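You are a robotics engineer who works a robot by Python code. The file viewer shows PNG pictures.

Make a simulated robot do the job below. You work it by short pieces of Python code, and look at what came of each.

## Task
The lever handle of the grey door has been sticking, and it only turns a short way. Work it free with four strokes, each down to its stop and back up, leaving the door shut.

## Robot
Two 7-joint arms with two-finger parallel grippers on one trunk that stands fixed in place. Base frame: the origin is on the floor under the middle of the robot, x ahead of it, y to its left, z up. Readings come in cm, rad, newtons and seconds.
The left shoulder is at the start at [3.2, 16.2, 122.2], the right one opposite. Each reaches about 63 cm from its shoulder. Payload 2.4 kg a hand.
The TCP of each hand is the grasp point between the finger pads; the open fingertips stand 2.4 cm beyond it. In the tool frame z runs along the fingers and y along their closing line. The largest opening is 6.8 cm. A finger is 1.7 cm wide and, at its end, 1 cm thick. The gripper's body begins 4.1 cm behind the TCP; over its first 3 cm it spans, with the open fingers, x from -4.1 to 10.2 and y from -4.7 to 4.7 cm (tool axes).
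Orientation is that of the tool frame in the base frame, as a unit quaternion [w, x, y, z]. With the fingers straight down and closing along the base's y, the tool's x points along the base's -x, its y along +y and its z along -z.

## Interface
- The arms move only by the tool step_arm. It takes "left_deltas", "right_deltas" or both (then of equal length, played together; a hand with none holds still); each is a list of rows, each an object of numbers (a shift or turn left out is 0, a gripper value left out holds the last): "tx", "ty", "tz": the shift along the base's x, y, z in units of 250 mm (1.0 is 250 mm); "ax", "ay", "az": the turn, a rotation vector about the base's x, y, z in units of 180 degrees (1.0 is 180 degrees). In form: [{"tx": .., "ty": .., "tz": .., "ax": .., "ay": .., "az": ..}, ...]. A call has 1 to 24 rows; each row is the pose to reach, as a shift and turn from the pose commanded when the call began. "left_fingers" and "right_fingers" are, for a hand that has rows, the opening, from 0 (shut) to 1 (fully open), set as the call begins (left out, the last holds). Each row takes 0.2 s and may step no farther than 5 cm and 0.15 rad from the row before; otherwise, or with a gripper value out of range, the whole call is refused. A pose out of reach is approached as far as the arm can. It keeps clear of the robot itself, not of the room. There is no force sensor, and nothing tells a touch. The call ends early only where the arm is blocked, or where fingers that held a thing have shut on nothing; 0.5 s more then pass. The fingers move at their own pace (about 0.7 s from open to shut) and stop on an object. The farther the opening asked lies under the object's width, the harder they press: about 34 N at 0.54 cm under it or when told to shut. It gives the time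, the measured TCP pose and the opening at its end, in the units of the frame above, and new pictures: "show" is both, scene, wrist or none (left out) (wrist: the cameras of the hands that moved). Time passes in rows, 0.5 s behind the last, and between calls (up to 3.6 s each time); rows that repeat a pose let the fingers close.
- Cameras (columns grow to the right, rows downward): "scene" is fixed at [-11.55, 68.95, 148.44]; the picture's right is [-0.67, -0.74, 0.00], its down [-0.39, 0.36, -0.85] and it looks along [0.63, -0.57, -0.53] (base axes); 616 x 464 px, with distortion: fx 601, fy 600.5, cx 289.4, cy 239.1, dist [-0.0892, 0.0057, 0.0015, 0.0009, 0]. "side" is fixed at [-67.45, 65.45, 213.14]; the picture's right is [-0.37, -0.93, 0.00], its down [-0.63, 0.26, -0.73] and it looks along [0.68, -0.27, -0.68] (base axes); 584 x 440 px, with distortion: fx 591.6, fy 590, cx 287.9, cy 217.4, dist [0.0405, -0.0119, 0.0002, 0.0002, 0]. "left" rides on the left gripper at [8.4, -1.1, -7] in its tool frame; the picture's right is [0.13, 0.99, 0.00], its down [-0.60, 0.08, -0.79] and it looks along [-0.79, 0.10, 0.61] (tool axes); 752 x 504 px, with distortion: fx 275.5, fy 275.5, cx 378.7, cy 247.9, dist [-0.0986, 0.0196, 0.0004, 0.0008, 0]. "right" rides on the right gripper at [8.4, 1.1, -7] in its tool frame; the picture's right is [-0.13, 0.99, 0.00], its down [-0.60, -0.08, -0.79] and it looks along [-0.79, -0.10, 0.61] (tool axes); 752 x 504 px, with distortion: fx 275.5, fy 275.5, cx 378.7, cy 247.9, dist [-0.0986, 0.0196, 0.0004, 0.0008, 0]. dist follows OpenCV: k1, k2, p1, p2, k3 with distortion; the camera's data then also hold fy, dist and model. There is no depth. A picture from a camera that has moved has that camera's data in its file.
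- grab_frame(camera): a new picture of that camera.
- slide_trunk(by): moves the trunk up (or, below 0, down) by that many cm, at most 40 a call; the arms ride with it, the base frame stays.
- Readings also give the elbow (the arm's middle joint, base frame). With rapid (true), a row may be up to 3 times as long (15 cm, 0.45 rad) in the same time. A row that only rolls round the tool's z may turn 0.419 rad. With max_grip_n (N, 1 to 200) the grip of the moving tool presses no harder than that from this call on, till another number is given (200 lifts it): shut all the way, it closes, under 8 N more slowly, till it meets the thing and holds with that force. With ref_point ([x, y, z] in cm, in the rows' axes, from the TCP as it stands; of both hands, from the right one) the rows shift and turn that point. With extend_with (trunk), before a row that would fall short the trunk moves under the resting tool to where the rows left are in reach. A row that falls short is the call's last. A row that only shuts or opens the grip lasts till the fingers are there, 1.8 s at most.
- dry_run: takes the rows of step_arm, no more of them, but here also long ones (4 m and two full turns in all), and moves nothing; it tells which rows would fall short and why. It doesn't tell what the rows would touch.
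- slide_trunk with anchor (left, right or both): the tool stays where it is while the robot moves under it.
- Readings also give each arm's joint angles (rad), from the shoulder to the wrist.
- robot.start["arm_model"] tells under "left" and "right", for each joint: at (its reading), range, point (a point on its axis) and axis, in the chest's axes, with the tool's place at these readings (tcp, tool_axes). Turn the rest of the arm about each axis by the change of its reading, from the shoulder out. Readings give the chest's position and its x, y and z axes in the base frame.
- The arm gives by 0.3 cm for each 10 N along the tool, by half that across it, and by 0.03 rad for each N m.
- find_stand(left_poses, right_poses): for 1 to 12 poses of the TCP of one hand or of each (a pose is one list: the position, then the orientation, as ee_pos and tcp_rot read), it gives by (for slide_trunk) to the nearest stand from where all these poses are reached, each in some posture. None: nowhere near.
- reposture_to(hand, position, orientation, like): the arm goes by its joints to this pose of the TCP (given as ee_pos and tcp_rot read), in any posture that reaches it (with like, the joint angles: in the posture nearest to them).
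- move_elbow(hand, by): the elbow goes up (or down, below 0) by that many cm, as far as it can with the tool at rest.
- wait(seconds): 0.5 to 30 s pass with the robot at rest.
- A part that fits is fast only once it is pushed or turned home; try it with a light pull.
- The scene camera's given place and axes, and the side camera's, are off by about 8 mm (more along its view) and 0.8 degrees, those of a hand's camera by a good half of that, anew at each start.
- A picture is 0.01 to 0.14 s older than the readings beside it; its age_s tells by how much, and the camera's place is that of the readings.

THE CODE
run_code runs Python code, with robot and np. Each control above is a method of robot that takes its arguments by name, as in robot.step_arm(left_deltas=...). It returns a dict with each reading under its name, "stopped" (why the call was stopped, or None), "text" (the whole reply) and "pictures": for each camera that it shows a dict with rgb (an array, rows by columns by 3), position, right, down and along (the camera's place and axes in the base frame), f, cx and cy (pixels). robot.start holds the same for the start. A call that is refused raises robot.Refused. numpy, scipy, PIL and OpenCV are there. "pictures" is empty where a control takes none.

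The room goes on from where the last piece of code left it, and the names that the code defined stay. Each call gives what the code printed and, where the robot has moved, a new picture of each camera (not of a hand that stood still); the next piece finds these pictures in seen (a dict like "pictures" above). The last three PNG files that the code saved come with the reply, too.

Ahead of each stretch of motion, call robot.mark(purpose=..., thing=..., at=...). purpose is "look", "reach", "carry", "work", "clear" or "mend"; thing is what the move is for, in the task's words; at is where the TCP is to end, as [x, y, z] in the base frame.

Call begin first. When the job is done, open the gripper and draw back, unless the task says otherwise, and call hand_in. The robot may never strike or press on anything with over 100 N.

Request:
begin()

```text
The code runs in /workdir/runs/start0.
time: 0.0
left_ee_pos: [17.14, 21.85, 122.93]
left_tcp_rot: [0.0, -0.001, 1.0, -0.001]
left_gripper_width: 6.8
left_joint angles: [0.45, 2.14, 0.312, 2.342, -0.672, 1.658, -2.351]
left_elbow: [0.06, 36.09, 135.54]
right_ee_pos: [27.42, 4.08, 115.94]
right_tcp_rot: [-0.001, 0.0, 1.0, 0.0]
right_gripper_width: 6.81
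right_joint angles: [1.932, 0.194, -1.461, 1.794, -1.236, 1.662, -1.508]
right_elbow: [26.26, -18.3, 129.73]
trunk travel left (down, up): [-43.6, 41.4]
chest position: [1.61, 0.32, 122.25]
chest axes: [[0.9986, -0.0001, -0.0526], [0.0, 1.0, -0.0017], [0.0526, 0.0017, 0.9986]]
at 0 s; pictures: scene, right, left, side
```

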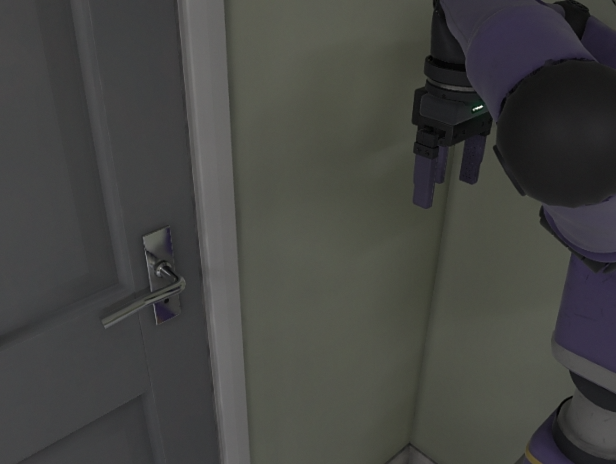

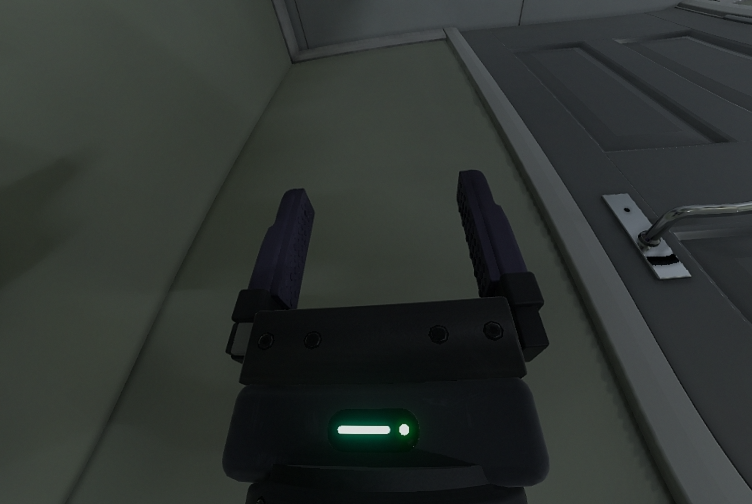

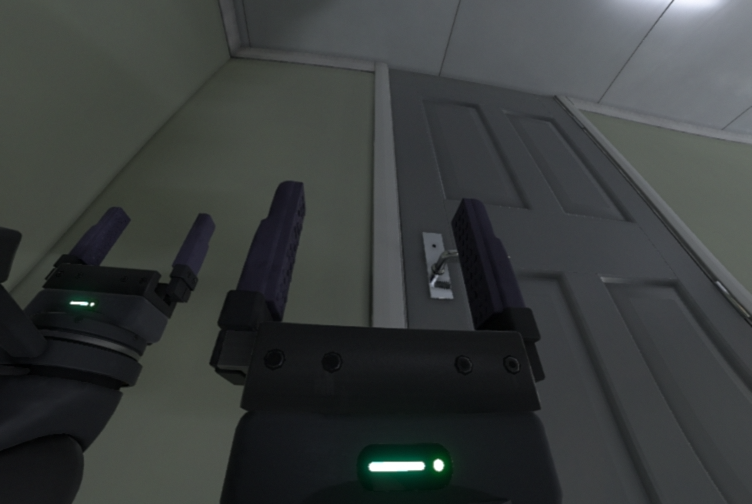

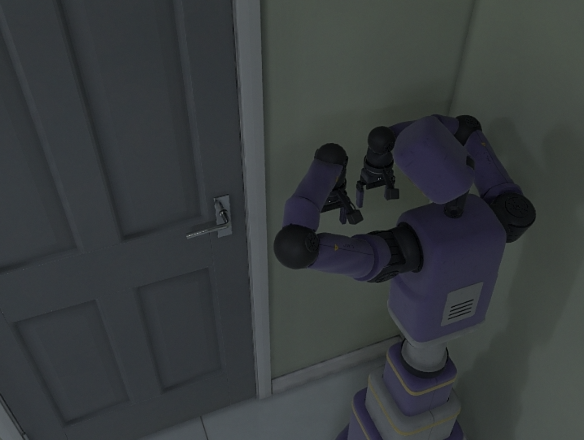

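```python
import cv2, json
from PIL import Image
S=robot.start
print(S.keys())
print(S['arm_model'])
P=S['pictures']
for k,v in P.items():
    print(k,{a:b for a,b in v.items() if a!='rgb'})
def crop(pic,box,sc,name,gain=1.8):
    im=pic['rgb'][box[1]:box[3],box[0]:box[2]].astype(float)
    im=np.clip(im*gain,0,255).astype(np.uint8)
    im=cv2.resize(im,None,fx=sc,fy=sc,interpolation=cv2.INTER_CUBIC)
    Image.fromarray(im).save(name)
crop(P['scene'],(90,210,210,340),8,'a.png')
crop(P['side'],(175,185,255,255),12,'b.png')
crop(P['right'],(590,175,752,295),6,'c.png')
```

```text
dict_keys(['stopped', 'text', 'time', 'left_ee_pos', 'left_tcp_rot', 'left_gripper_width', 'left_joint angles', 'left_elbow', 'right_ee_pos', 'right_tcp_rot', 'right_gripper_width', 'right_joint angles', 'right_elbow', 'trunk travel left (down, up)', 'chest position', 'chest axes', 'pictures', 'arm_model'])
{'left': {'at': [0.44977, 2.14012, 0.31259, 2.34258, -0.67195, 1.65876, -2.35148], 'range': [[-1.15192, 2.96706], [-0.40143, 2.56563], [-2.56563, 2.56563], [0.03491, 2.51327], [-2.86234, 2.86234], [-2.00713, 2.00713], [-3.00197, 3.00197]], 'point': [[1.6, 9.9, 0.03], [1.6, 16.01, 0.05], [-0.09, 22.05, 3.53], [-2.1, 35.7, 13.37], [3.74, 31.98, 16.36], [14.19, 21.38, 18.26], [14.5, 21.38, 12.77]], 'axis': [[0.0001, -1.0, -0.0017], [0.8991, -0.0007, 0.4377], [0.236, -0.8414, -0.4861], [0.6273, 0.514, -0.5851], [-0.6964, 0.7064, -0.1262], [0.7079, 0.7052, 0.0408], [-0.0562, -0.0013, 0.9984]], 'slides': [False, False, False, False, False, False, False], 'tcp': [15.13, 21.4, 1.68], 'tool_axes': [[-0.9984, -0.0019, -0.0562], [-0.002, 1.0, 0.0012], [0.0562, 0.0013, -0.9984]]}, 'right': {'at': [1.93138, 0.19286, -1.46171, 1.7942, -1.23657, 1.6619, -1.50796], 'range': [[-1.15192, 2.96706], [-0.40143, 2.56563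], [-2.56563, 2.56563], [0.03491, 2.51327], [-2.86234, 2.86234], [-2.00713, 2.00713], [-3.00197, 3.00197]], 'point': [[1.61, -10.32, 0.0], [1.61, -16.44, -0.01], [8.19, -17.82, 2.49], [23.91, -18.48, 8.78], [25.86, -11.38, 10.41], [24.85, 3.54, 11.75], [25.15, 3.55, 6.26]], 'axis': [[0.0001, -1.0, -0.0017], [0.3558, 0.0017, -0.9346], [0.9173, -0.1922, 0.3488], [-0.3731, -0.1085, 0.9214], [-0.0674, 0.9937, 0.0898], [-0.9965, -0.0626, -0.0548], [0.0548, 0.0025, -0.9985]], 'slides': [False, False, False, False, False, False, False], 'tcp': [25.76, 3.58, -4.82], 'tool_axes': [[-0.9985, 0.0001, -0.0548], [0.0, 1.0, 0.0025], [0.0548, 0.0025, -0.9985]]}}
scene {'position': array([-11.55,  68.95, 148.44]), 'right': array([-0.6722, -0.7403,  0.    ]), 'down': array([-0.3922,  0.3562, -0.8481]), 'along': array([ 0.6279, -0.5701, -0.5298]), 'f': 601.0, 'cx': 289.4, 'cy': 239.1, 'fy': 600.5, 'dist': array([-0.0892,  0.0057,  0.0015,  0.0009,  0.    ]), 'model': 'radial', 'age_s': 0.036}
right {'position': array([ 19.07,   5.12, 122.94]), 'right': array([ 0.1313,  0.9913, -0.001 ]), 'down': array([ 0.6044, -0.0794,  0.7927]), 'along': array([ 0.7858, -0.1047, -0.6096]), 'f': 275.5, 'cx': 378.7, 'cy': 247.9, 'fy': 275.5, 'dist': array([-0.0986,  0.0196,  0.0004,  0.0008,  0.    ]), 'model': 'radial', 'age_s': 0.02}
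left {'position': array([  8.96,  20.81, 130.06]), 'right': array([-0.1333,  0.9911, -0.0037]), 'down': array([0.6025, 0.084 , 0.7937]), 'along': array([ 0.787 ,  0.1035, -0.6083]), 'f': 275.5, 'cx': 378.7, 'cy': 247.9, 'fy': 275.5, 'dist': array([-0.0986,  0.0196,  0.0004,  0.0008,  0.    ]), 'model': 'radial', 'age_s': 0.038}
side {'position': array([-67.45,  65.45, 213.14]), 'right': array([-0.3728, -0.9279,  0.    ]), 'down': array([-0.6346,  0.255 , -0.7296]), 'along': array([ 0.677 , -0.272 , -0.6839]), 'f': 591.6, 'cx': 287.9, 'cy': 217.4, 'fy': 590.0, 'dist': array([ 0.0405, -0.0119,  0.0002,  0.0002,  0.    ]), 'model': 'radial', 'age_s': 0.022}
at 0 s; pictures: a.png, b.png, c.png
```

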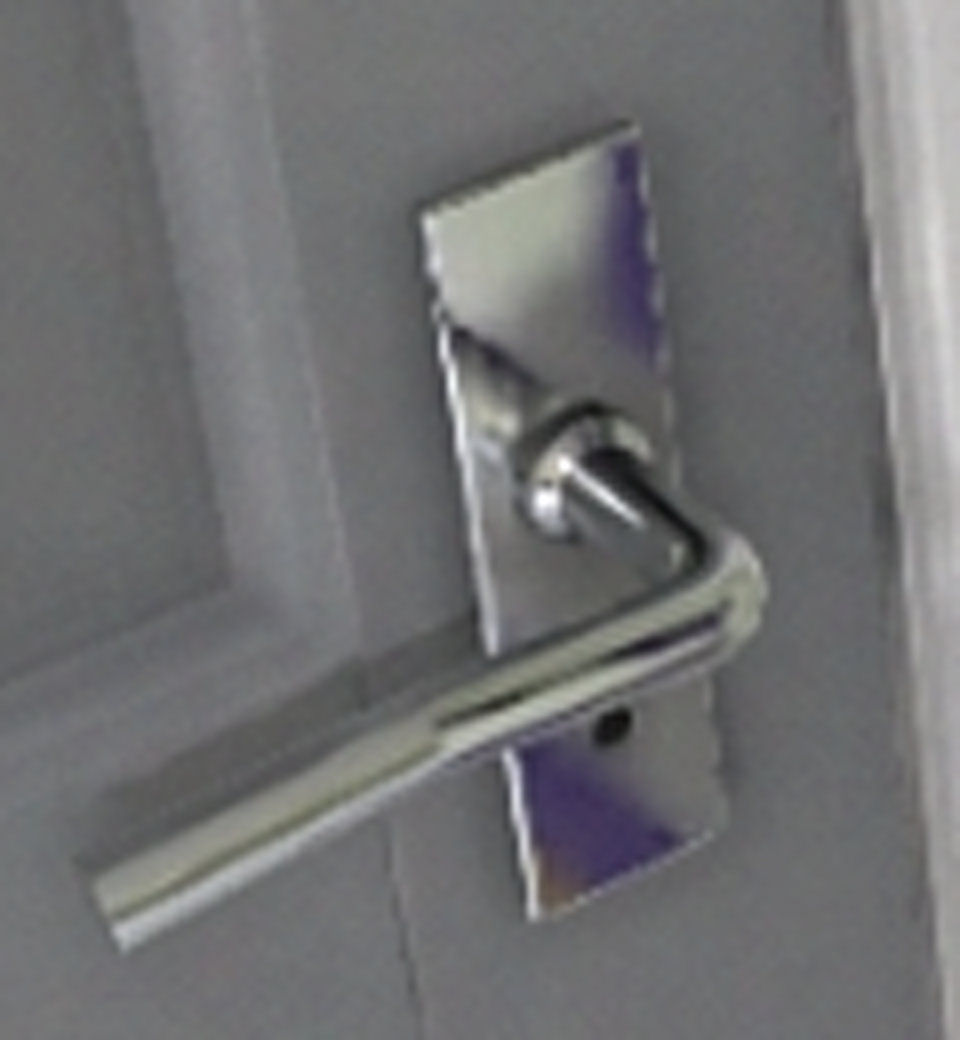

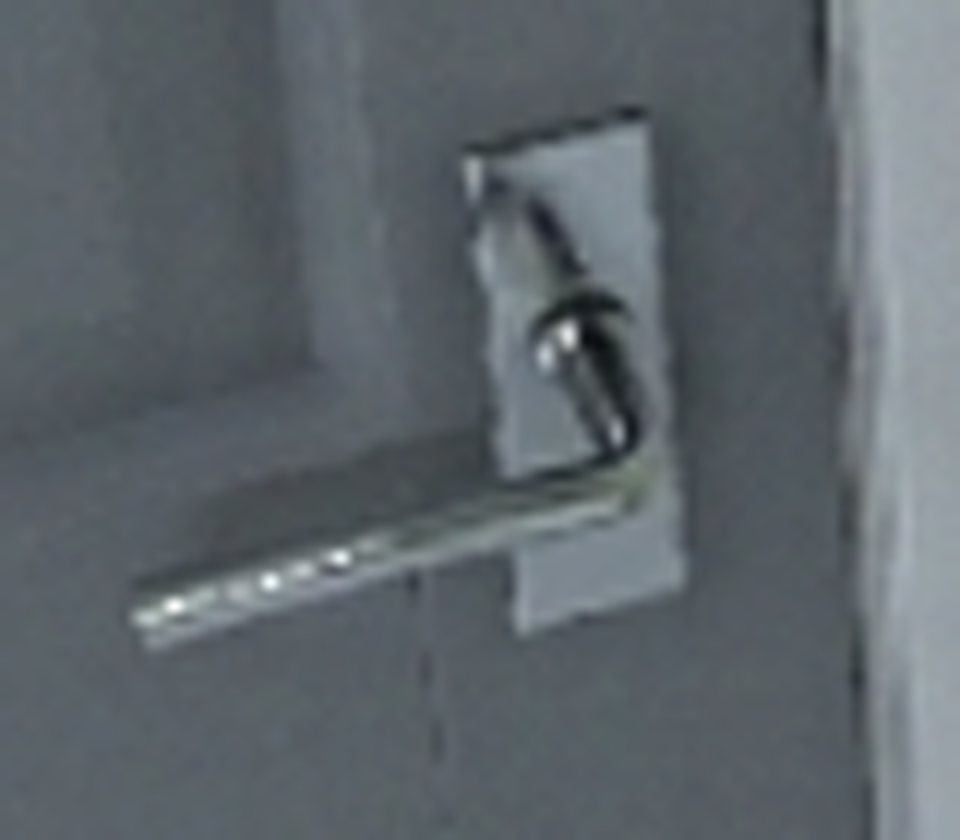

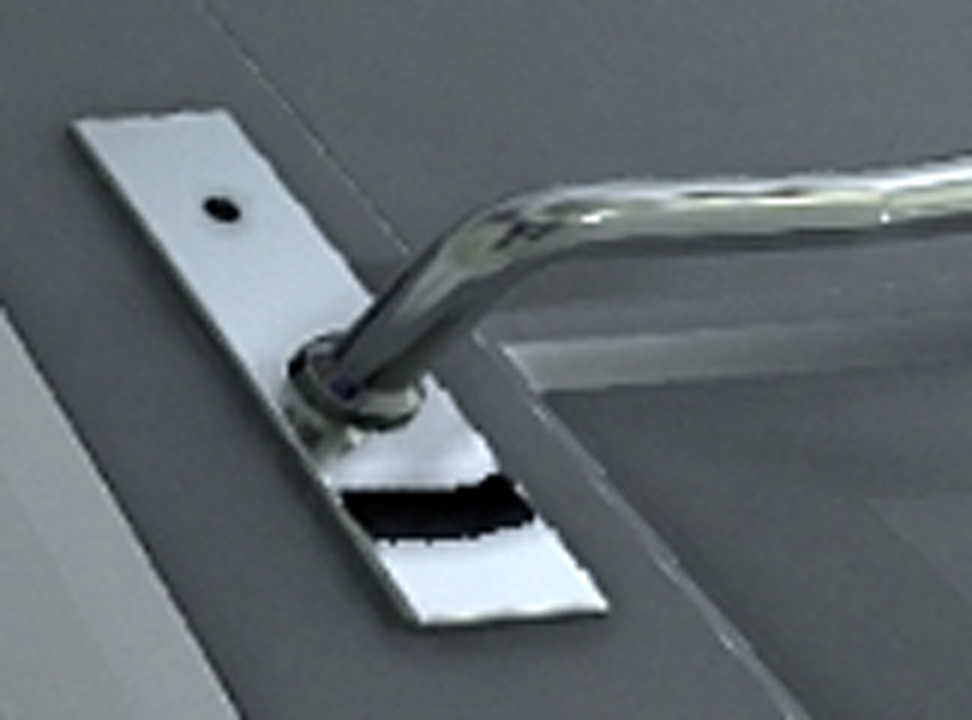

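```python
crop(P['left'],(410,220,530,310),9,'a.png')
Image.fromarray(cv2.resize(np.clip(P['side']['rgb']*2.0,0,255).astype(np.uint8),None,fx=2,fy=2,interpolation=cv2.INTER_CUBIC)).save('b.png')
Image.fromarray(cv2.resize(np.clip(P['left']['rgb']*2.0,0,255).astype(np.uint8),None,fx=2,fy=2,interpolation=cv2.INTER_CUBIC)).save('c.png')
```

```text
at 0 s; pictures: a.png, b.png, c.png
```

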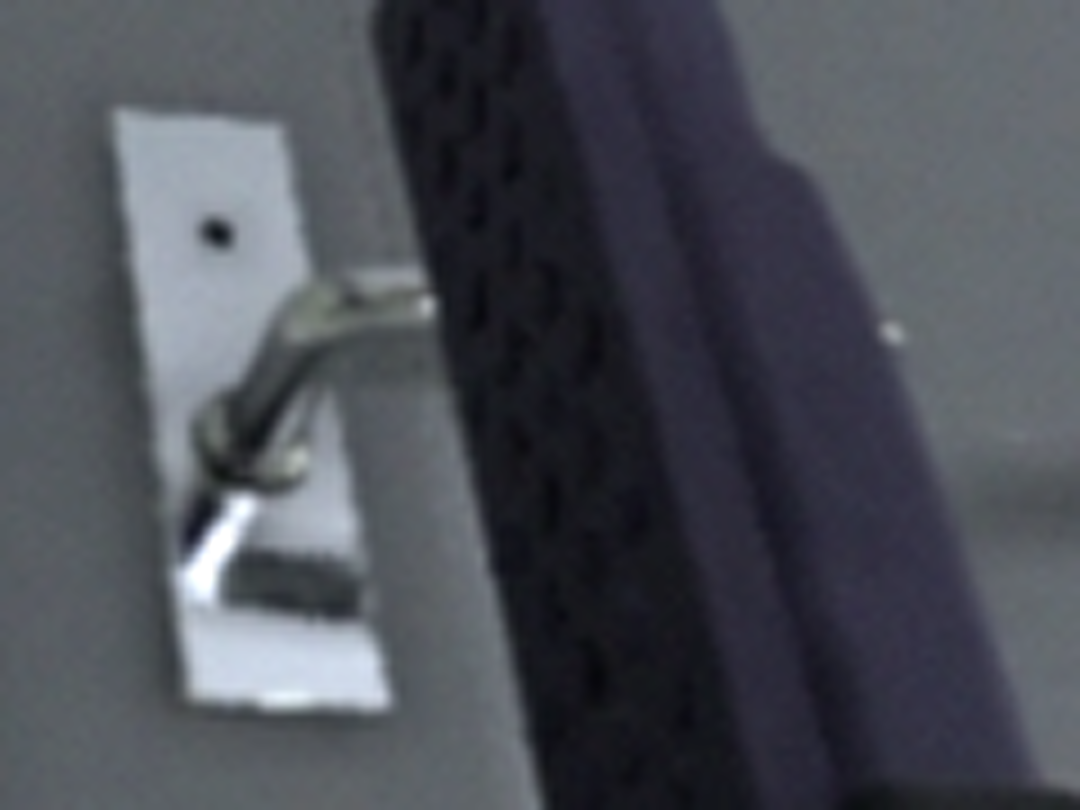

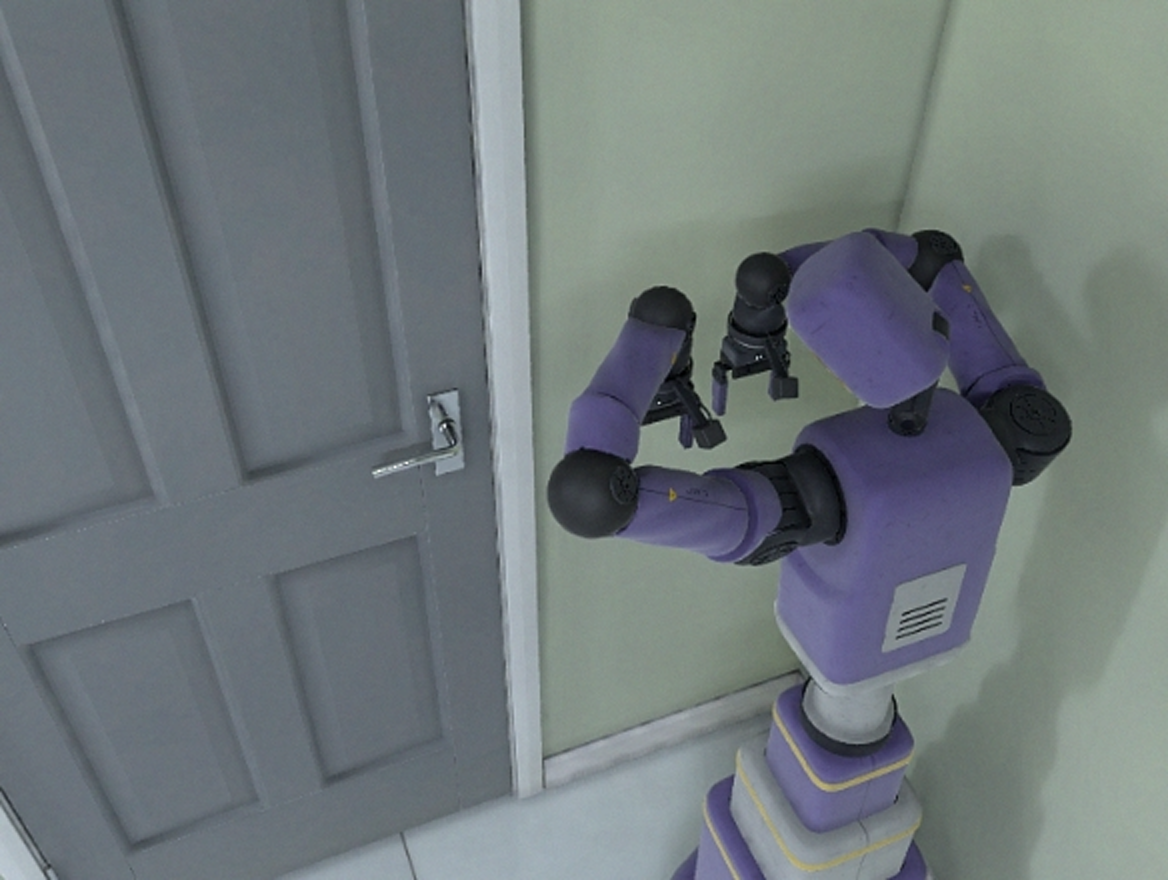

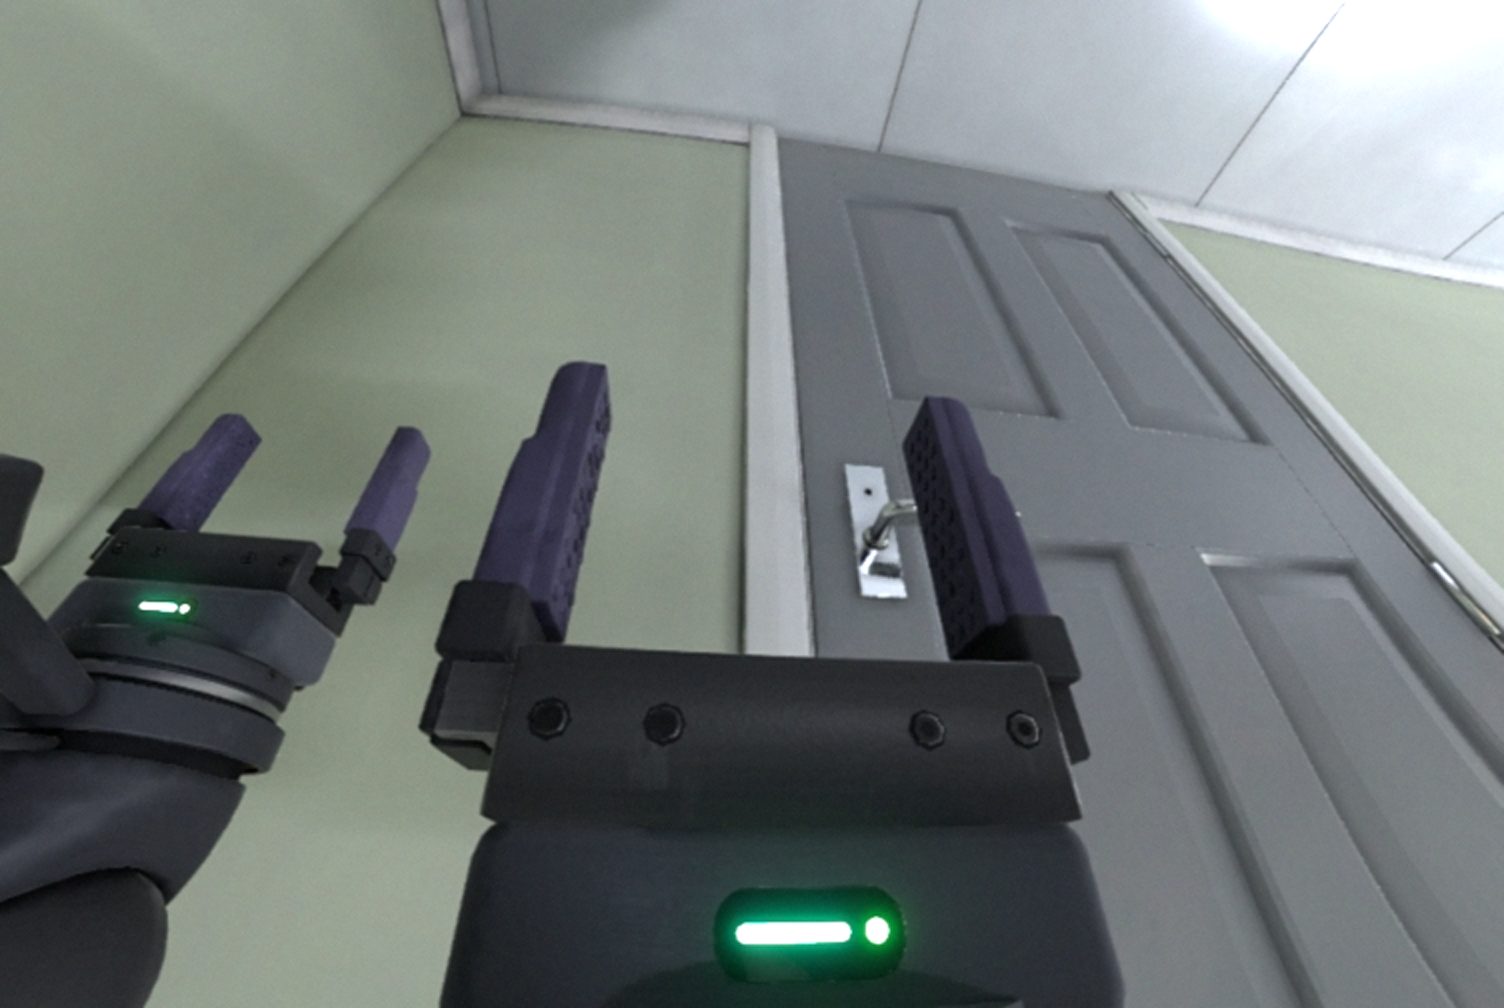

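```python
from scipy.spatial.transform import Rotation as Rot
from scipy.optimize import least_squares
np.set_printoptions(precision=3,suppress=True)
def K(p): return np.array([[p['f'],0,p['cx']],[0,p.get('fy',p['f']),p['cy']],[0,0,1]])
def RM(p): return np.array([p['right'],p['down'],p['along']])
def ray(p,uv):
    n=cv2.undistortPointsIter(np.array([[uv]],float),K(p),np.array(p['dist']),None,None,(3,100,1e-9))[0,0]
    d=RM(p).T@np.array([n[0],n[1],1]); return np.array(p['position']),d/np.linalg.norm(d)
def proj(p,X):
    X=np.atleast_2d(X).astype(float)
    c=(X-p['position'])@RM(p).T
    return cv2.projectPoints(c,np.zeros(3),np.zeros(3),K(p),np.array(p['dist']))[0][:,0]
def tri(obs):
    A=np.zeros((3,3));b=np.zeros(3)
    for p,uv in obs:
        o,d=ray(p,uv);M=np.eye(3)-np.outer(d,d);A+=M;b+=M@o
    X=np.linalg.solve(A,b)
    return X,[np.round(proj(p,X)[0]-uv,1) for p,uv in obs]
def un(box,sc,uv): return np.array(box[:2])+(np.array(uv)+.5)/sc-.5
B={'scene':((90,210),8),'side':((175,185),12),'right':((590,175),6),'left':((410,220),9)}
pts={'TL':{'scene':(424,215),'side':(465,158),'right':(608,610),'left':(393,710)},
'TR':{'scene':(637,125),'side':(648,120),'right':(418,622),'left':(188,700)},
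'BL':{'scene':(532,918),'side':(520,635),'right':(225,110),'left':(283,122)},
'BR':{'scene':(728,830),'side':(686,585),'right':(75,122),'left':(112,108)},
'key':{'scene':(612,727),'right':(222,209),'left':(217,233)},
'tip':{'scene':(108,915),'side':(142,620),'left':(900,333)},
'rose':{'scene':(590,475),'side':(585,350),'right':(362,378),'left':(255,435)},
}
O={n:{c:un(*B[c],uv) for c,uv in d.items()} for n,d in pts.items()}
for n,d in O.items():
    print(n,*tri([(P[c],uv) for c,uv in d.items()]))
def onz(p,uv,z=0):
    o,d=ray(p,uv);return o+d*(z-o[2])/d[2]
for uv in [(780,138),(880,152),(1108,193),(500,96),(750,124),(1197,207),(1445,260)]:
    print('left floor',onz(P['left'],un((0,0),2,uv)))
for uv in [(512,795),(400,832),(270,875),(548,788)]:
    print('side floor',onz(P['side'],un((0,0),2,uv)))
```

```text
TL [ 50.026  39.276 107.969] [array([-3.8, -0.4]), array([1.8, 3. ]), array([0.7, 5.9]), array([-0.6, -0.4])]
TR [ 49.878  35.159 108.016] [array([-2.7,  0. ]), array([1.4, 2.6]), array([0.3, 6.3]), array([-0.3, -0.8])]
BL [49.851 39.198 93.203] [array([-2.2,  0.5]), array([2. , 2.3]), array([0.2, 4.7]), array([ 0.3, -0.1])]
BR [49.747 35.13  93.304] [array([-2.4, -0.8]), array([1.9, 2.7]), array([0.1, 4.6]), array([ 0.4, -0.3])]
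key [49.361 36.981 96.61 ] [array([0.2, 0.5]), array([0.5, 3.1]), array([-0. , -1.9])]
tip [ 44.5    48.803 102.366] [array([-3.9, -1.9]), array([1.8, 2.1]), array([-0.2,  1.4])]
rose [ 49.403  37.142 102.136] [array([-2.7,  0. ]), array([1.7, 2.3]), array([0.3, 5.1]), array([-0. , -0.6])]
left floor [51.18  30.738  0.   ]
left floor [50.795 52.845  0.   ]
left floor [ 50.051 108.53    0.   ]
left floor [ 49.439 -28.228   0.   ]
left floor [49.268 24.006  0.   ]
left floor [ 48.743 132.49    0.   ]
left floor [ 48.41  211.197   0.   ]
side floor [51.308 31.477  0.   ]
side floor [52.012 54.155  0.   ]
side floor [52.829 79.011  0.   ]
side floor [50.075 24.313  0.   ]
at 0 s; pictures: none, as the robot has not moved
```

```python
def q2R(q): return Rot.from_quat([q[1],q[2],q[3],q[0]])
def R2q(R):
    q=R.as_quat(); return [float(q[3]),float(q[0]),float(q[1]),float(q[2])]
RA=Rot.from_matrix(np.array([[0,1,0],[0,0,1],[1,0,0]]).T)   # tool x=+y
RB=Rot.from_matrix(np.array([[0,-1,0],[0,0,-1],[1,0,0]]).T)  # tool x=-y
ax0=np.array([44.5,37.15,102.15])
def arc(R0,th,r=8.5):
    T=Rot.from_rotvec([-np.radians(th),0,0])
    return ax0+T.apply([0,r,0]),T*R0
def row(p,R,p0,R0):
    d=(np.array(p)-p0)/25; a=(R*R0.inv()).as_rotvec()/np.pi
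    return dict(tx=float(d[0]),ty=float(d[1]),tz=float(d[2]),ax=float(a[0]),ay=float(a[1]),az=float(a[2]))
p0=np.array(S['left_ee_pos']);R0=q2R(S['left_tcp_rot'])
for nm,Rg in (('A',RA),('B',RB)):
    poses=[[float(v) for v in arc(Rg,t)[0]]+R2q(arc(Rg,t)[1]) for t in (0,15,30,45)]
    print(nm,robot.find_stand(left_poses=poses)['text'])
    rows=[row(arc(Rg,0)[0]-[9,0,0],Rg,p0,R0)]+[row(*arc(Rg,t),p0,R0) for t in (0,15,30,45)]
    print(robot.dry_run(left_deltas=rows)['text'])
AM=S['arm_model']['left']
def fk(q,rd=S):
    R=Rot.identity();t=np.zeros(3);pts=[]
    for i in range(7):
        pt=np.array(AM['point'][i]);a=np.array(AM['axis'][i]);a=a/np.linalg.norm(a)
        pts.append(R.apply(pt)+t)
        Ri=Rot.from_rotvec(a*(q[i]-AM['at'][i]))
        t=t+R.apply(pt-Ri.apply(pt));R=R*Ri
    C=np.array(rd['chest axes']).T;c=np.array(rd['chest position'])
    return C@(R.apply(AM['tcp'])+t)+c, Rot.from_matrix(C@R.as_matrix()@np.array(AM['tool_axes']).T),[C@p+c for p in pts]
print(fk(AM['at'])[0],fk(AM['at'])[2])
from scipy.spatial.transform import Slerp
lo,hi=np.array(AM['range']).T
def ik(p,R,q0,dz=0):
    def f(q):
        a,b,_=fk(q);return np.r_[a+[0,0,dz]-p,30*(b*R.inv()).as_rotvec(),0.3*(q-q0)]
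    s=least_squares(f,np.clip(q0,lo+1e-3,hi-1e-3),bounds=(lo,hi));return s.x,np.linalg.norm(s.fun[:6])
for dz in (0,-10):
  for nm,Rg in (('A',RA),('B',RB)):
    q=np.array(AM['at']);sl=Slerp([0,1],Rot.concatenate([R0,Rg]));pp=arc(Rg,0)[0]-[9,0,0]
    for s in np.linspace(0,1,15)[1:]:
        q,e=ik(p0+[0,0,dz]+(pp-p0-[0,0,dz])*s,sl(s),q,dz)
    print(dz,nm,'pre',q,round(e,2))
    for t in (0,20,45):
        q,e=ik(*arc(Rg,t),q,dz);print('  ',t,q,round(e,2),fk(q)[2][3])
```

```text
A by: -20.0
left hand would fall short: row 1, 2, 3, 4, 5 (row 1: joint 4 at its end (1 is at the shoulder); short by 29.0 cm and 1.658 rad; another posture of the arm reaches the last pose; with extend_with the robot looks for a place from which the rows are in reach)
B by: -20.0
left hand would fall short: row 2, 3 (row 2: joint 7 at its end (1 is at the shoulder); short by 2.3 cm and 0.0 rad; another posture of the arm reaches the last pose; with extend_with the robot looks for a place from which the rows are in reach)
[ 16.807  21.721 123.095] [array([  3.209,  10.22 , 122.179]), array([  3.21 ,  16.33 , 122.189]), array([  1.706,  22.376, 125.742]), array([  0.216,  36.043, 135.651]), array([  6.205,  32.327, 138.336]), array([ 16.741,  21.73 , 139.702]), array([ 16.761,  21.72 , 134.203])]
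0 A pre [ 0.273  1.693 -0.665  1.369 -2.862 -0.308 -3.002] 17.07
   0 [-1.152  1.849  0.737  1.129 -2.862 -0.245 -3.002] 15.11 [ 11.615  38.845 123.352]
   20 [-1.152  1.578  0.819  1.401 -2.862 -0.219 -3.002] 13.7 [  5.798  40.232 121.261]
   45 [-1.152  1.726  0.516  1.223 -2.248 -0.542 -3.002] 14.03 [  8.677  39.759 121.851]
0 B pre [ 2.967  2.522 -2.496  1.443 -1.064  0.593 -3.002] 0.82
   0 [ 2.967  2.456 -2.566  1.522 -1.178  0.477 -2.819] 8.02 [  1.433  32.578 104.516]
   20 [ 2.967  2.531 -2.566  1.499 -1.142  0.497 -2.585] 8.79 [  1.175  31.218 103.381]
   45 [ 2.967  2.566 -2.566  1.467 -1.12   0.542 -2.218] 9.66 [  1.063  30.561 102.891]
-10 A pre [ 0.74   1.919 -0.965  1.674 -2.862 -0.176 -3.002] 12.03
   0 [-0.776  1.842  0.492  1.178 -2.862 -0.262 -3.002] 10.53 [ 10.368  39.04  125.638]
   20 [ 1.081  1.398 -1.261  1.138 -2.862 -0.34  -3.002] 6.64 [  9.251  39.462 119.499]
   45 [ 0.218  1.154 -0.266  1.256 -2.862 -0.269 -3.002] 1.74 [  7.439  37.912 112.433]
-10 B pre [ 2.531  2.112 -2.413  1.674 -0.553  0.258 -3.002] 0.01
   0 [ 2.553  1.786 -2.566  1.6   -0.317  0.07  -3.002] 5.0 [  2.758  40.002 117.897]
   20 [ 2.506  1.82  -2.566  1.604  0.005  0.105 -3.002] 6.29 [  2.042  39.859 117.289]
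   45 [ 2.408  1.808 -2.566  1.616  0.456  0.155 -3.002] 7.72 [  1.78   39.915 117.638]
at 0 s; pictures: scene, side
```

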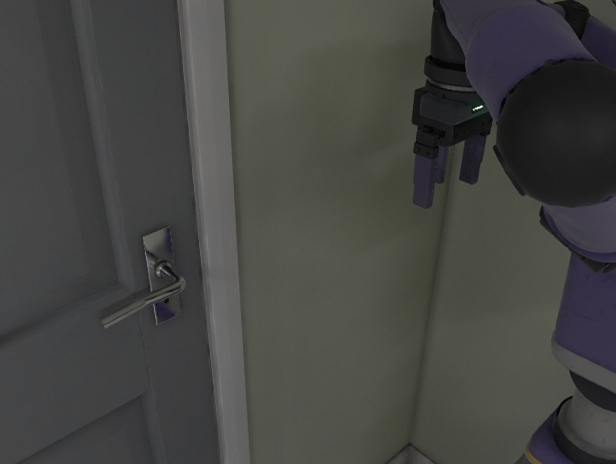

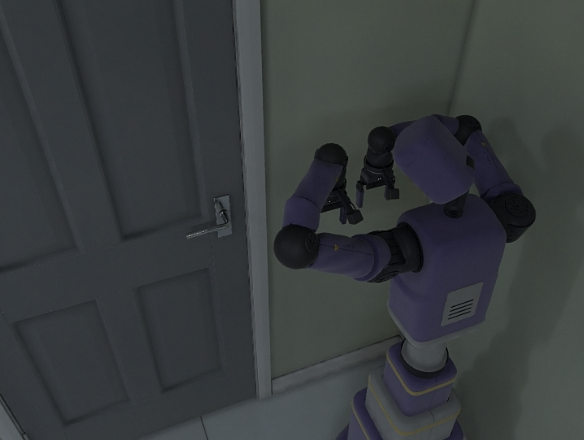

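```python
rng=np.random.default_rng(0)
qs=np.array(AM['at'])
def ik2(p,R,q0,dz=0,w=0.01):
    def f(q):
        a,b,_=fk(q);return np.r_[a+[0,0,dz]-p,30*(b*R.inv()).as_rotvec(),w*(q-q0)]
    s=least_squares(f,np.clip(q0,lo+1e-3,hi-1e-3),bounds=(lo,hi),max_nfev=40);return s.x,np.linalg.norm(s.fun[:6])
for dz in (0,-12):
  for nm,Rg in (('A',RA),('B',RB)):
    sols=[]
    for k in range(25):
        q,e=ik2(*arc(Rg,0),rng.uniform(lo,hi),dz)
        if e<0.05: sols.append(q)
    sols.sort(key=lambda q:np.linalg.norm(q-qs))
    print(dz,nm)
    for q in sols[:12]: print('  ',q,'d',round(np.linalg.norm(q-qs),2),'margin',round(min((q-lo).min(),(hi-q).min()),2),'elbow',fk(q)[2][3]+[0,0,dz])
```

```text
0 A
   [ 0.336  1.008 -0.347  0.957  0.226  0.472 -0.73 ] d 2.91 margin 0.92 elbow [  9.391  36.083 109.921]
   [ 0.3    0.781  0.148  0.957 -0.677  0.529 -0.227] d 3.1 margin 0.92 elbow [  9.863  33.444 106.642]
   [ 0.385  0.588  0.511  0.956 -1.261  0.711 -0.013] d 3.33 margin 0.92 elbow [ 11.691  30.664 104.828]
   [ 0.494  0.463  0.777  0.956 -1.598  0.879  0.02 ] d 3.47 margin 0.86 elbow [ 13.755  28.643 104.413]
   [ 0.611  0.377  1.007  0.956 -1.855  1.025 -0.008] d 3.58 margin 0.78 elbow [ 15.8    27.185 104.799]
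   [ 1.18   0.335  1.979  0.955 -2.862  1.438 -0.439] d 4.12 margin 0.0 elbow [ 22.482  26.444 111.949]
   [ 1.378  1.131 -2.355  0.957  1.668  0.917 -1.217] d 4.27 margin 0.21 elbow [ 14.277  37.179 117.548]
   [ 1.436  0.517  2.486  0.956  2.862  1.438 -0.76 ] d 5.03 margin 0.0 elbow [ 22.485  29.533 116.473]
   [ 0.731  1.19  -1.222  0.955 -2.055 -0.642  2.002] d 5.61 margin 0.81 elbow [ 10.947  37.616 114.072]
   [ 1.167  1.187 -1.959  0.955 -1.674 -0.81   1.926] d 5.82 margin 0.61 elbow [ 12.859  37.592 116.393]
   [ 1.368  1.134 -2.337  0.955 -1.484 -0.912  1.925] d 6.03 margin 0.23 elbow [ 14.204  37.203 117.482]
   [ 1.467  0.556  2.566  0.955 -0.367 -1.422  2.333] d 6.49 margin 0.0 elbow [ 22.198  30.163 117.031]
0 B
   [ 0.677  1.182 -1.127  0.957 -2.114 -0.621 -1.121] d 3.71 margin 0.75 elbow [ 10.726  37.564 113.735]
   [ 0.389  1.067 -0.523  0.957 -2.665 -0.496 -0.869] d 3.82 margin 0.2 elbow [  9.582  36.635 110.966]
   [ 0.379  1.058 -0.495  0.957 -2.702 -0.491 -0.849] d 3.84 margin 0.16 elbow [  9.544  36.558 110.807]
   [ 0.345  1.021 -0.382  0.957 -2.862 -0.476 -0.76 ] d 3.94 margin 0.0 elbow [  9.419  36.208 110.14 ]
   [ 0.345  1.021 -0.382  0.957 -2.862 -0.476 -0.76 ] d 3.94 margin 0.0 elbow [  9.419  36.208 110.14 ]
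   [ 1.043  1.201 -1.745  0.957 -1.777 -0.758 -1.205] d 3.97 margin 0.82 elbow [ 12.228  37.691 115.772]
   [ 1.19   1.184 -1.997  0.957 -1.655 -0.819 -1.218] d 4.14 margin 0.57 elbow [ 12.971  37.574 116.518]
   [ 0.355  0.638  0.418  0.957  2.015 -0.656 -0.046] d 4.7 margin 0.85 elbow [ 11.085  31.416 105.183]
   [ 0.674  0.344  1.122  0.957  1.166 -1.094 -0.035] d 4.71 margin 0.75 elbow [ 16.829  26.612 105.232]
   [ 1.468  0.556  2.566  0.957 -0.367 -1.422 -0.81 ] d 4.74 margin 0.0 elbow [ 22.208  30.157 117.051]
   [ 0.485  1.126 -0.758  0.959  0.74   0.541  2.139] d 5.24 margin 0.86 elbow [  9.962  37.146 112.192]
   [ 0.551  1.152 -0.895  0.959  0.86   0.57   2.085] d 5.25 margin 0.92 elbow [ 10.227  37.345 112.81 ]
-12 A
   [ 0.284  1.395 -0.356  1.353  0.618  0.215 -0.773] d 2.87 margin 1.16 elbow [  6.783  39.717 105.814]
   [ 0.187  1.314 -0.151  1.353  0.095  0.183 -0.347] d 2.95 margin 1.16 elbow [  6.662  39.363 104.154]
   [ 0.176  1.292 -0.111  1.353 -0.061  0.183 -0.216] d 3.01 margin 1.16 elbow [  6.661  39.244 103.717]
   [ 0.675  1.472 -0.866  1.353  1.003  0.288 -1.049] d 3.04 margin 1.09 elbow [  7.128  39.933 107.665]
   [ 0.166  1.258 -0.055  1.353 -0.301  0.19  -0.018] d 3.12 margin 1.16 elbow [  6.685  39.037 103.035]
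   [ 0.163  1.204  0.018  1.353 -0.619  0.216  0.239] d 3.29 margin 1.16 elbow [  6.784  38.672 102.008]
   [ 1.138  1.492 -1.387  1.353  1.132  0.331 -1.126] d 3.36 margin 1.07 elbow [  7.374  39.969 108.55 ]
   [ 0.186  1.093  0.146  1.353 -1.062  0.307  0.55 ] d 3.55 margin 1.16 elbow [ 7.231 37.737 99.97 ]
   [ 0.301  0.853  0.382  1.352  1.607 -0.565 -2.421] d 3.58 margin 0.58 elbow [ 9.3   34.983 96.267]
   [ 0.203  1.045  0.195  1.353 -1.188  0.353  0.619] d 3.61 margin 1.16 elbow [ 7.52  37.269 99.151]
   [ 0.458  0.637  0.602  1.352  1.328 -0.827 -2.463] d 3.68 margin 0.54 elbow [12.475 31.746 94.211]
   [ 1.63   1.488 -1.929  1.353  1.226  0.37  -1.173] d 3.81 margin 0.64 elbow [  7.63   39.962 109.313]
-12 B
   [ 0.163  1.217  0.002  1.354 -0.553  0.208 -2.954] d 2.12 margin 0.05 elbow [  6.75   38.764 102.249]
   [ 0.466  0.627  0.612  1.353 -1.826  0.839 -2.467] d 2.32 margin 0.53 elbow [12.647 31.577 94.149]
   [-0.701  1.863  0.087  1.353 -1.532 -0.628 -1.256] d 3.1 margin 0.45 elbow [  9.969  39.168 113.597]
   [ 0.573  1.462 -0.745  1.353 -2.188 -0.275 -1.017] d 3.22 margin 0.67 elbow [  7.059  39.912 107.373]
   [ 0.446  1.443 -0.588  1.353 -2.277 -0.255 -0.956] d 3.23 margin 0.58 elbow [  6.957  39.866 106.893]
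   [ 0.353  1.421 -0.46   1.353 -2.387 -0.235 -0.876] d 3.29 margin 0.48 elbow [  6.864  39.803 106.376]
   [ 1.304  1.493 -1.57   1.353 -1.977 -0.344 -1.143] d 3.58 margin 0.89 elbow [  7.454  39.971 108.803]
   [ 1.392  1.493 -1.667  1.353 -1.96  -0.35  -1.151] d 3.65 margin 0.9 elbow [  7.498  39.97  108.936]
   [-0.949  2.458 -0.552  1.354 -0.889 -1.246 -0.974] d 3.76 margin 0.11 elbow [ 19.286  32.498 117.877]
   [ 1.625  1.489 -1.923  1.353 -1.917 -0.369 -1.172] d 3.85 margin 0.64 elbow [  7.625  39.963 109.302]
   [ 1.628  1.489 -1.927  1.353 -1.916 -0.37  -1.172] d 3.86 margin 0.64 elbow [  7.628  39.963 109.309]
   [ 2.072  1.458 -2.439  1.353 -1.811 -0.424 -1.214] d 4.31 margin 0.13 elbow [  8.025  39.9   110.304]
at 0 s; pictures: none, as the robot has not moved
```

```python
qg,e=ik2(*arc(RA,0),np.array([0.336,1.008,-0.347,0.957,0.226,0.472,-0.73]))
q=qg
for t in (0,10,20,30,40,50):
    q,e=ik2(*arc(RA,t),q);print(t,q,round(e,3))
pre=np.array([35.0,45.6,102.2])
qp,e=ik2(pre,RA,qg);print('pre',qp,e)
for s in np.linspace(0,1,11):
    a,b,pp=fk(qs+(qp-qs)*s);print(round(s,1),a,b.apply([0,0,1]),'cam',a+b.apply([8.4,-1.1,-7]),'elbow',pp[3])
```

```text
0 [ 0.336  1.008 -0.347  0.957  0.226  0.472 -0.73 ] 0.0
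10 [ 0.375  0.975 -0.401  0.878  0.255  0.525 -0.596] 0.0
20 [ 0.404  0.939 -0.446  0.812  0.285  0.569 -0.463] 0.0
30 [ 0.421  0.903 -0.48   0.763  0.318  0.601 -0.333] 0.0
40 [ 0.425  0.871 -0.503  0.738  0.356  0.62  -0.21 ] 0.0
50 [ 0.415  0.845 -0.516  0.741  0.402  0.622 -0.095] 0.0
pre [-0.264  1.499 -0.535  1.401  1.395  0.865 -1.396] 4.830390535225019e-05
0.0 [ 16.807  21.721 123.095] [ 0.004 -0.    -1.   ] cam [  8.384  20.608 130.066] elbow [  0.216  36.043 135.651]
0.1 [ 17.1    19.091 123.06 ] [-0.159 -0.331 -0.93 ] cam [ 10.303  19.236 131.695] elbow [  1.718  36.975 134.451]
0.2 [ 18.313  17.167 124.163] [-0.251 -0.626 -0.738] cam [ 13.374  18.95  133.817] elbow [  3.029  37.799 133.044]
0.3 [ 20.705  16.46  125.736] [-0.246 -0.85  -0.466] cam [ 17.629  20.172 135.612] elbow [  4.123  38.512 131.459]
0.4 [ 24.206  17.295 126.957] [-0.138 -0.976 -0.171] cam [ 22.717  23.065 136.191] elbow [  4.976  39.107 129.732]
0.5 [ 28.409  19.755 127.037] [ 0.059 -0.994  0.092] cam [ 27.938  27.494 134.825] elbow [  5.568  39.582 127.9  ]
0.6 [ 32.64   23.689 125.396] [ 0.311 -0.909  0.277] cam [ 32.381  33.05  131.147] elbow [  5.889  39.933 126.002]
0.7 [ 36.09   28.741 121.79 ] [ 0.572 -0.739  0.355] cam [ 35.128  39.127 125.252] elbow [  5.932  40.16  124.082]
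0.8 [ 37.981  34.427 116.359] [ 0.797 -0.511  0.322] cam [ 35.468  45.044 117.683] elbow [  5.696  40.261 122.179]
0.9 [ 37.717  40.214 109.589] [ 0.948 -0.254  0.193] cam [ 33.06   50.164 109.305] elbow [  5.189  40.237 120.336]
1.0 [ 35.   45.6 102.2] [1. 0. 0.] cam [ 28.   54.  101.1] elbow [  4.423  40.089 118.593]
at 0 s; pictures: none, as the robot has not moved
```

```python
def ik3(p,R,q0,j,val):
    def f(q):
        a,b,_=fk(q);return np.r_[a-p,30*(b*R.inv()).as_rotvec(),5*(q[j]-val)]
    s=least_squares(f,np.clip(q0,lo+1e-3,hi-1e-3),bounds=(lo,hi),max_nfev=60);return s.x,np.linalg.norm(s.fun)
def pathinfo(qp):
    F=[fk(qs+(qp-qs)*s) for s in np.linspace(0,1,21)]
    A=np.array([f[0] for f in F])
    L=np.linalg.norm(np.diff(A,axis=0),axis=1).sum()
    T=sum((F[i+1][1]*F[i][1].inv()).magnitude() for i in range(20))
    return round(L,1),round(T,2),'maxx',round(A[:,0].max(),1),'miny',round(A[:,1].min(),1),'minz',round(A[:,2].min(),1)
pre=np.array([37.0,45.6,102.2])
cand={}
for nm,Rg,qi in (('A',RA,qg),('B',RB,np.array([0.466,0.627,0.612,1.353,-1.826,0.839,-2.467]))):
  for v in (0.6,0.2,-0.2,-0.6,-1.0,-1.3,-1.6,-1.9,-2.2):
    q,e=ik3(pre,Rg,qi,4,v);cand[nm,v]=q
    print(nm,v,q,round(e,2),pathinfo(q),fk(q)[2][3])
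```

```text
A 0.6 [-0.333  1.119  0.08   1.335  0.6    0.48  -1.013] 0.0 (np.float64(58.0), 4.26, 'maxx', np.float64(40.0), 'miny', np.float64(16.8), 'minz', np.float64(102.2)) [  1.809  37.935 111.694]
A 0.2 [-0.297  1.     0.211  1.335  0.2    0.429 -0.741] 0.0 (np.float64(56.8), 4.29, 'maxx', np.float64(40.0), 'miny', np.float64(17.5), 'minz', np.float64(102.2)) [  1.387  36.747 109.592]
A -0.2 [-0.248  0.894  0.319  1.335 -0.2    0.429 -0.457] 0.0 (np.float64(55.5), 4.32, 'maxx', np.float64(39.9), 'miny', np.float64(18.3), 'minz', np.float64(102.2)) [  1.387  35.487 107.748]
A -0.6 [-0.182  0.782  0.432  1.334 -0.6    0.48  -0.185] 0.0 (np.float64(54.5), 4.36, 'maxx', np.float64(39.7), 'miny', np.float64(19.2), 'minz', np.float64(102.2)) [  1.812  33.961 105.877]
A -1.0 [-0.081  0.645  0.579  1.334 -1.     0.602  0.044] 0.0 (np.float64(54.2), 4.42, 'maxx', np.float64(39.3), 'miny', np.float64(20.1), 'minz', np.float64(102.2)) [  3.005  31.84  103.797]
A -1.3 [ 0.038  0.515  0.734  1.334 -1.3    0.763  0.157] 0.0 (np.float64(54.8), 4.48, 'maxx', np.float64(38.7), 'miny', np.float64(20.8), 'minz', np.float64(102.2)) [  4.925  29.631 102.214]
A -1.6 [ 0.214  0.373  0.948  1.334 -1.6    0.991  0.193] 0.0 (np.float64(56.9), 4.57, 'maxx', np.float64(37.5), 'miny', np.float64(21.3), 'minz', np.float64(102.2)) [  8.237  27.011 101.225]
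A -1.9 [ 0.444  0.256  1.215  1.333 -1.9    1.254  0.14 ] 0.0 (np.float64(61.6), 4.72, 'maxx', np.float64(37.0), 'miny', np.float64(21.7), 'minz', np.float64(102.2)) [ 12.708  24.743 101.749]
A -2.2 [ 0.694  0.202  1.497  1.333 -2.2    1.492  0.014] 0.0 (np.float64(69.4), 4.93, 'maxx', np.float64(37.0), 'miny', np.float64(21.7), 'minz', np.float64(102.2)) [ 17.125  23.683 103.995]
B 0.6 [-0.302  0.873  0.457  1.492 -0.753  0.338 -3.002] 7.55 (np.float64(52.1), 2.55, 'maxx', np.float64(39.9), 'miny', np.float64(18.8), 'minz', np.float64(104.1)) [  0.44   35.388 107.767]
B 0.2 [-0.262  0.824  0.475  1.471 -0.817  0.382 -3.002] 5.78 (np.float64(52.2), 2.54, 'maxx', np.float64(39.8), 'miny', np.float64(19.1), 'minz', np.float64(103.8)) [  0.724  34.69  106.84 ]
B -0.2 [-0.215  0.769  0.502  1.446 -0.892  0.437 -3.002] 4.04 (np.float64(52.4), 2.53, 'maxx', np.float64(39.7), 'miny', np.float64(19.4), 'minz', np.float64(103.4)) [  1.163  33.857 105.834]
B -0.6 [-0.156  0.703  0.544  1.413 -0.985  0.511 -3.002] 2.36 (np.float64(52.8), 2.52, 'maxx', np.float64(39.5), 'miny', np.float64(19.8), 'minz', np.float64(103.0)) [  1.863  32.814 104.716]
B -1.0 [-0.071  0.616  0.618  1.369 -1.116  0.62  -3.002] 0.8 (np.float64(53.6), 2.51, 'maxx', np.float64(39.2), 'miny', np.float64(20.3), 'minz', np.float64(102.5)) [  3.094  31.383 103.42 ]
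B -1.3 [ 0.037  0.515  0.734  1.335 -1.3    0.762 -2.983] 0.0 (np.float64(54.8), 2.5, 'maxx', np.float64(38.7), 'miny', np.float64(20.8), 'minz', np.float64(102.2)) [  4.913  29.632 102.213]
B -1.6 [ 0.213  0.372  0.948  1.335 -1.6    0.99  -2.948] 0.0 (np.float64(56.9), 2.51, 'maxx', np.float64(37.5), 'miny', np.float64(21.3), 'minz', np.float64(102.2)) [  8.227  27.007 101.221]
B -1.9 [ 0.444  0.255  1.214  1.334 -1.9    1.254 -3.001] 0.0 (np.float64(61.6), 2.61, 'maxx', np.float64(37.0), 'miny', np.float64(21.7), 'minz', np.float64(102.2)) [ 12.704  24.734 101.743]
B -2.2 [ 0.549  0.213  1.326  1.376 -2.048  1.364 -3.002] 1.02 (np.float64(63.5), 2.68, 'maxx', np.float64(36.9), 'miny', np.float64(21.7), 'minz', np.float64(102.6)) [ 14.706  23.853 102.44 ]
at 0 s; pictures: none, as the robot has not moved
```

```python
robot.mark(purpose="reach",thing="lever handle of the grey door",at=[44.5,45.6,102.2])
r1=robot.slide_trunk(by=-15)
print(r1['text'])
P1={c:robot.grab_frame(camera=c)['pictures'][c] for c in ('left','right')}
p0=np.array(r1['left_ee_pos']);R0=q2R(r1['left_tcp_rot'])
pre=np.array([37.0,45.6,102.2])
rows=[row(pre,RB,p0,R0)]+[row(*arc(RB,t),p0,R0) for t in (0,15,30,45,0)]
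print(robot.dry_run(left_deltas=rows))
```

```text
time: 2.5
left_ee_pos: [17.06, 21.9, 108.07]
left_tcp_rot: [0.0, -0.001, 1.0, -0.002]
left_gripper_width: 6.8
left_joint angles: [0.407, 1.909, 0.606, 2.384, -0.66, 1.852, -2.126]
left_elbow: [4.62, 38.19, 116.54]
right_ee_pos: [27.33, 4.0, 101.02]
right_tcp_rot: [-0.001, 0.0, 1.0, 0.0]
right_gripper_width: 6.81
right_joint angles: [1.834, 0.152, -1.255, 1.869, -1.335, 1.847, -1.37]
right_elbow: [28.62, -17.47, 111.12]
trunk travel left (down, up): [-28.6, 56.4]
chest position: [3.49, 0.15, 107.25]
chest axes: [[0.9919, -0.0002, -0.1268], [0.0, 1.0, -0.0018], [0.1268, 0.0018, 0.9919]]
{'stopped': None, 'text': 'every row is in reach', 'every row is in reach': '', 'pictures': {}}
at 2 s; pictures: scene, right, left, side
```

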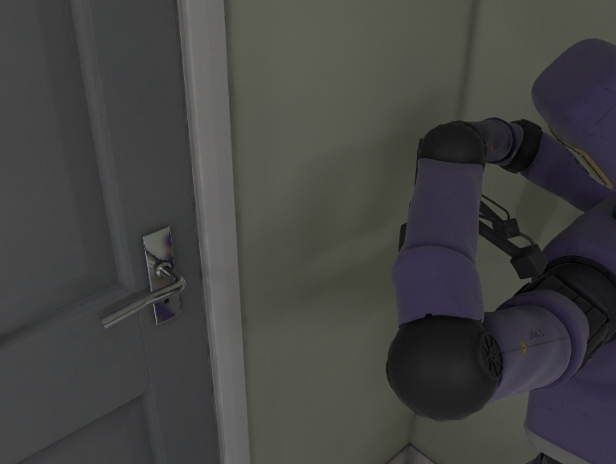

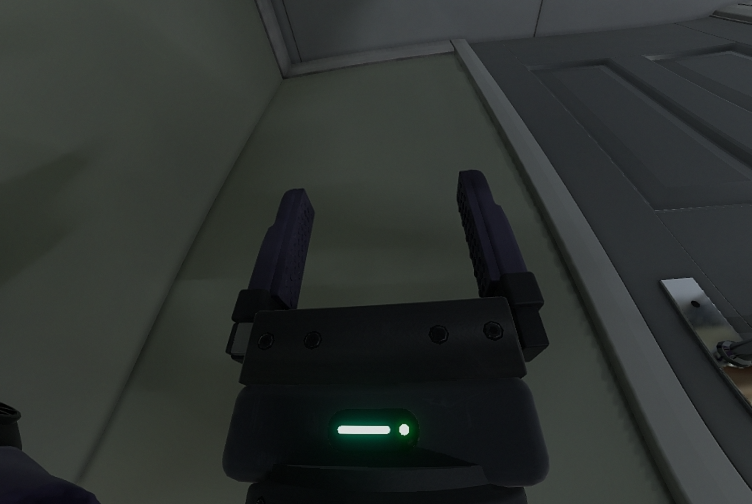

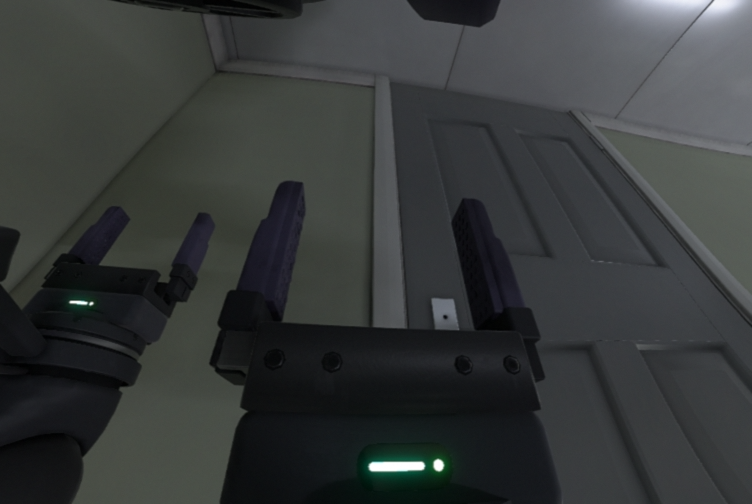

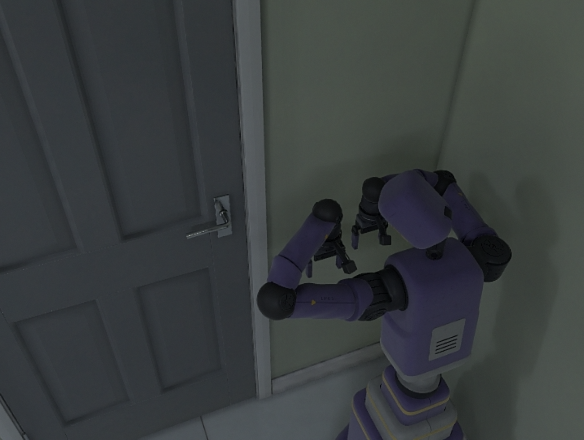

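```python
def ease(n,k=3):
    v=np.minimum(1,np.minimum(np.arange(1,n+1),np.arange(n,0,-1))/k);return np.minimum(np.cumsum(v)/v.sum(),1)
def line(p0,R0,p1,R1,n,k=3):
    sl=Slerp([0,1],Rot.concatenate([R0,R1]))
    return [row(p0+(np.array(p1)-p0)*s,sl(s),p0,R0) for s in ease(n,k)]
rows=line(p0,R0,pre,RB,18)
d=robot.dry_run(left_deltas=rows+[row(*arc(RB,t),p0,R0) for t in (0,15,30,45,0)]);print(d['text'])
if 'every row is in reach' in d['text']:
    r2=robot.step_arm(left_deltas=rows,left_fingers=1.0)
    print(r2['text']);cp,cR=pre.copy(),RB
```

```text
every row is in reach
time: 7.3
left_ee_pos: [36.85, 45.42, 102.34]
left_tcp_rot: [-0.5, 0.501, -0.499, 0.5]
left_gripper_width: 6.8
left_joint angles: [0.105, 0.689, 0.925, 1.796, -1.723, 0.925, -2.183]
left_elbow: [6.27, 33.04, 89.58]
right_ee_pos: [27.33, 3.71, 100.95]
right_tcp_rot: [-0.001, 0.0, 1.0, 0.0]
right_gripper_width: 6.81
right_joint angles: [1.833, 0.155, -1.255, 1.873, -1.333, 1.847, -1.368]
right_elbow: [28.71, -17.41, 111.11]
left joints allow a turn about the tool's z of: [0.698, -5.76]
trunk travel left (down, up): [-28.6, 56.4]
chest position: [3.43, 0.17, 107.23]
chest axes: [[0.9918, -0.0003, -0.1275], [0.0, 1.0, -0.0025], [0.1275, 0.0024, 0.9918]]
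at 7 s; pictures: scene, left, side
```

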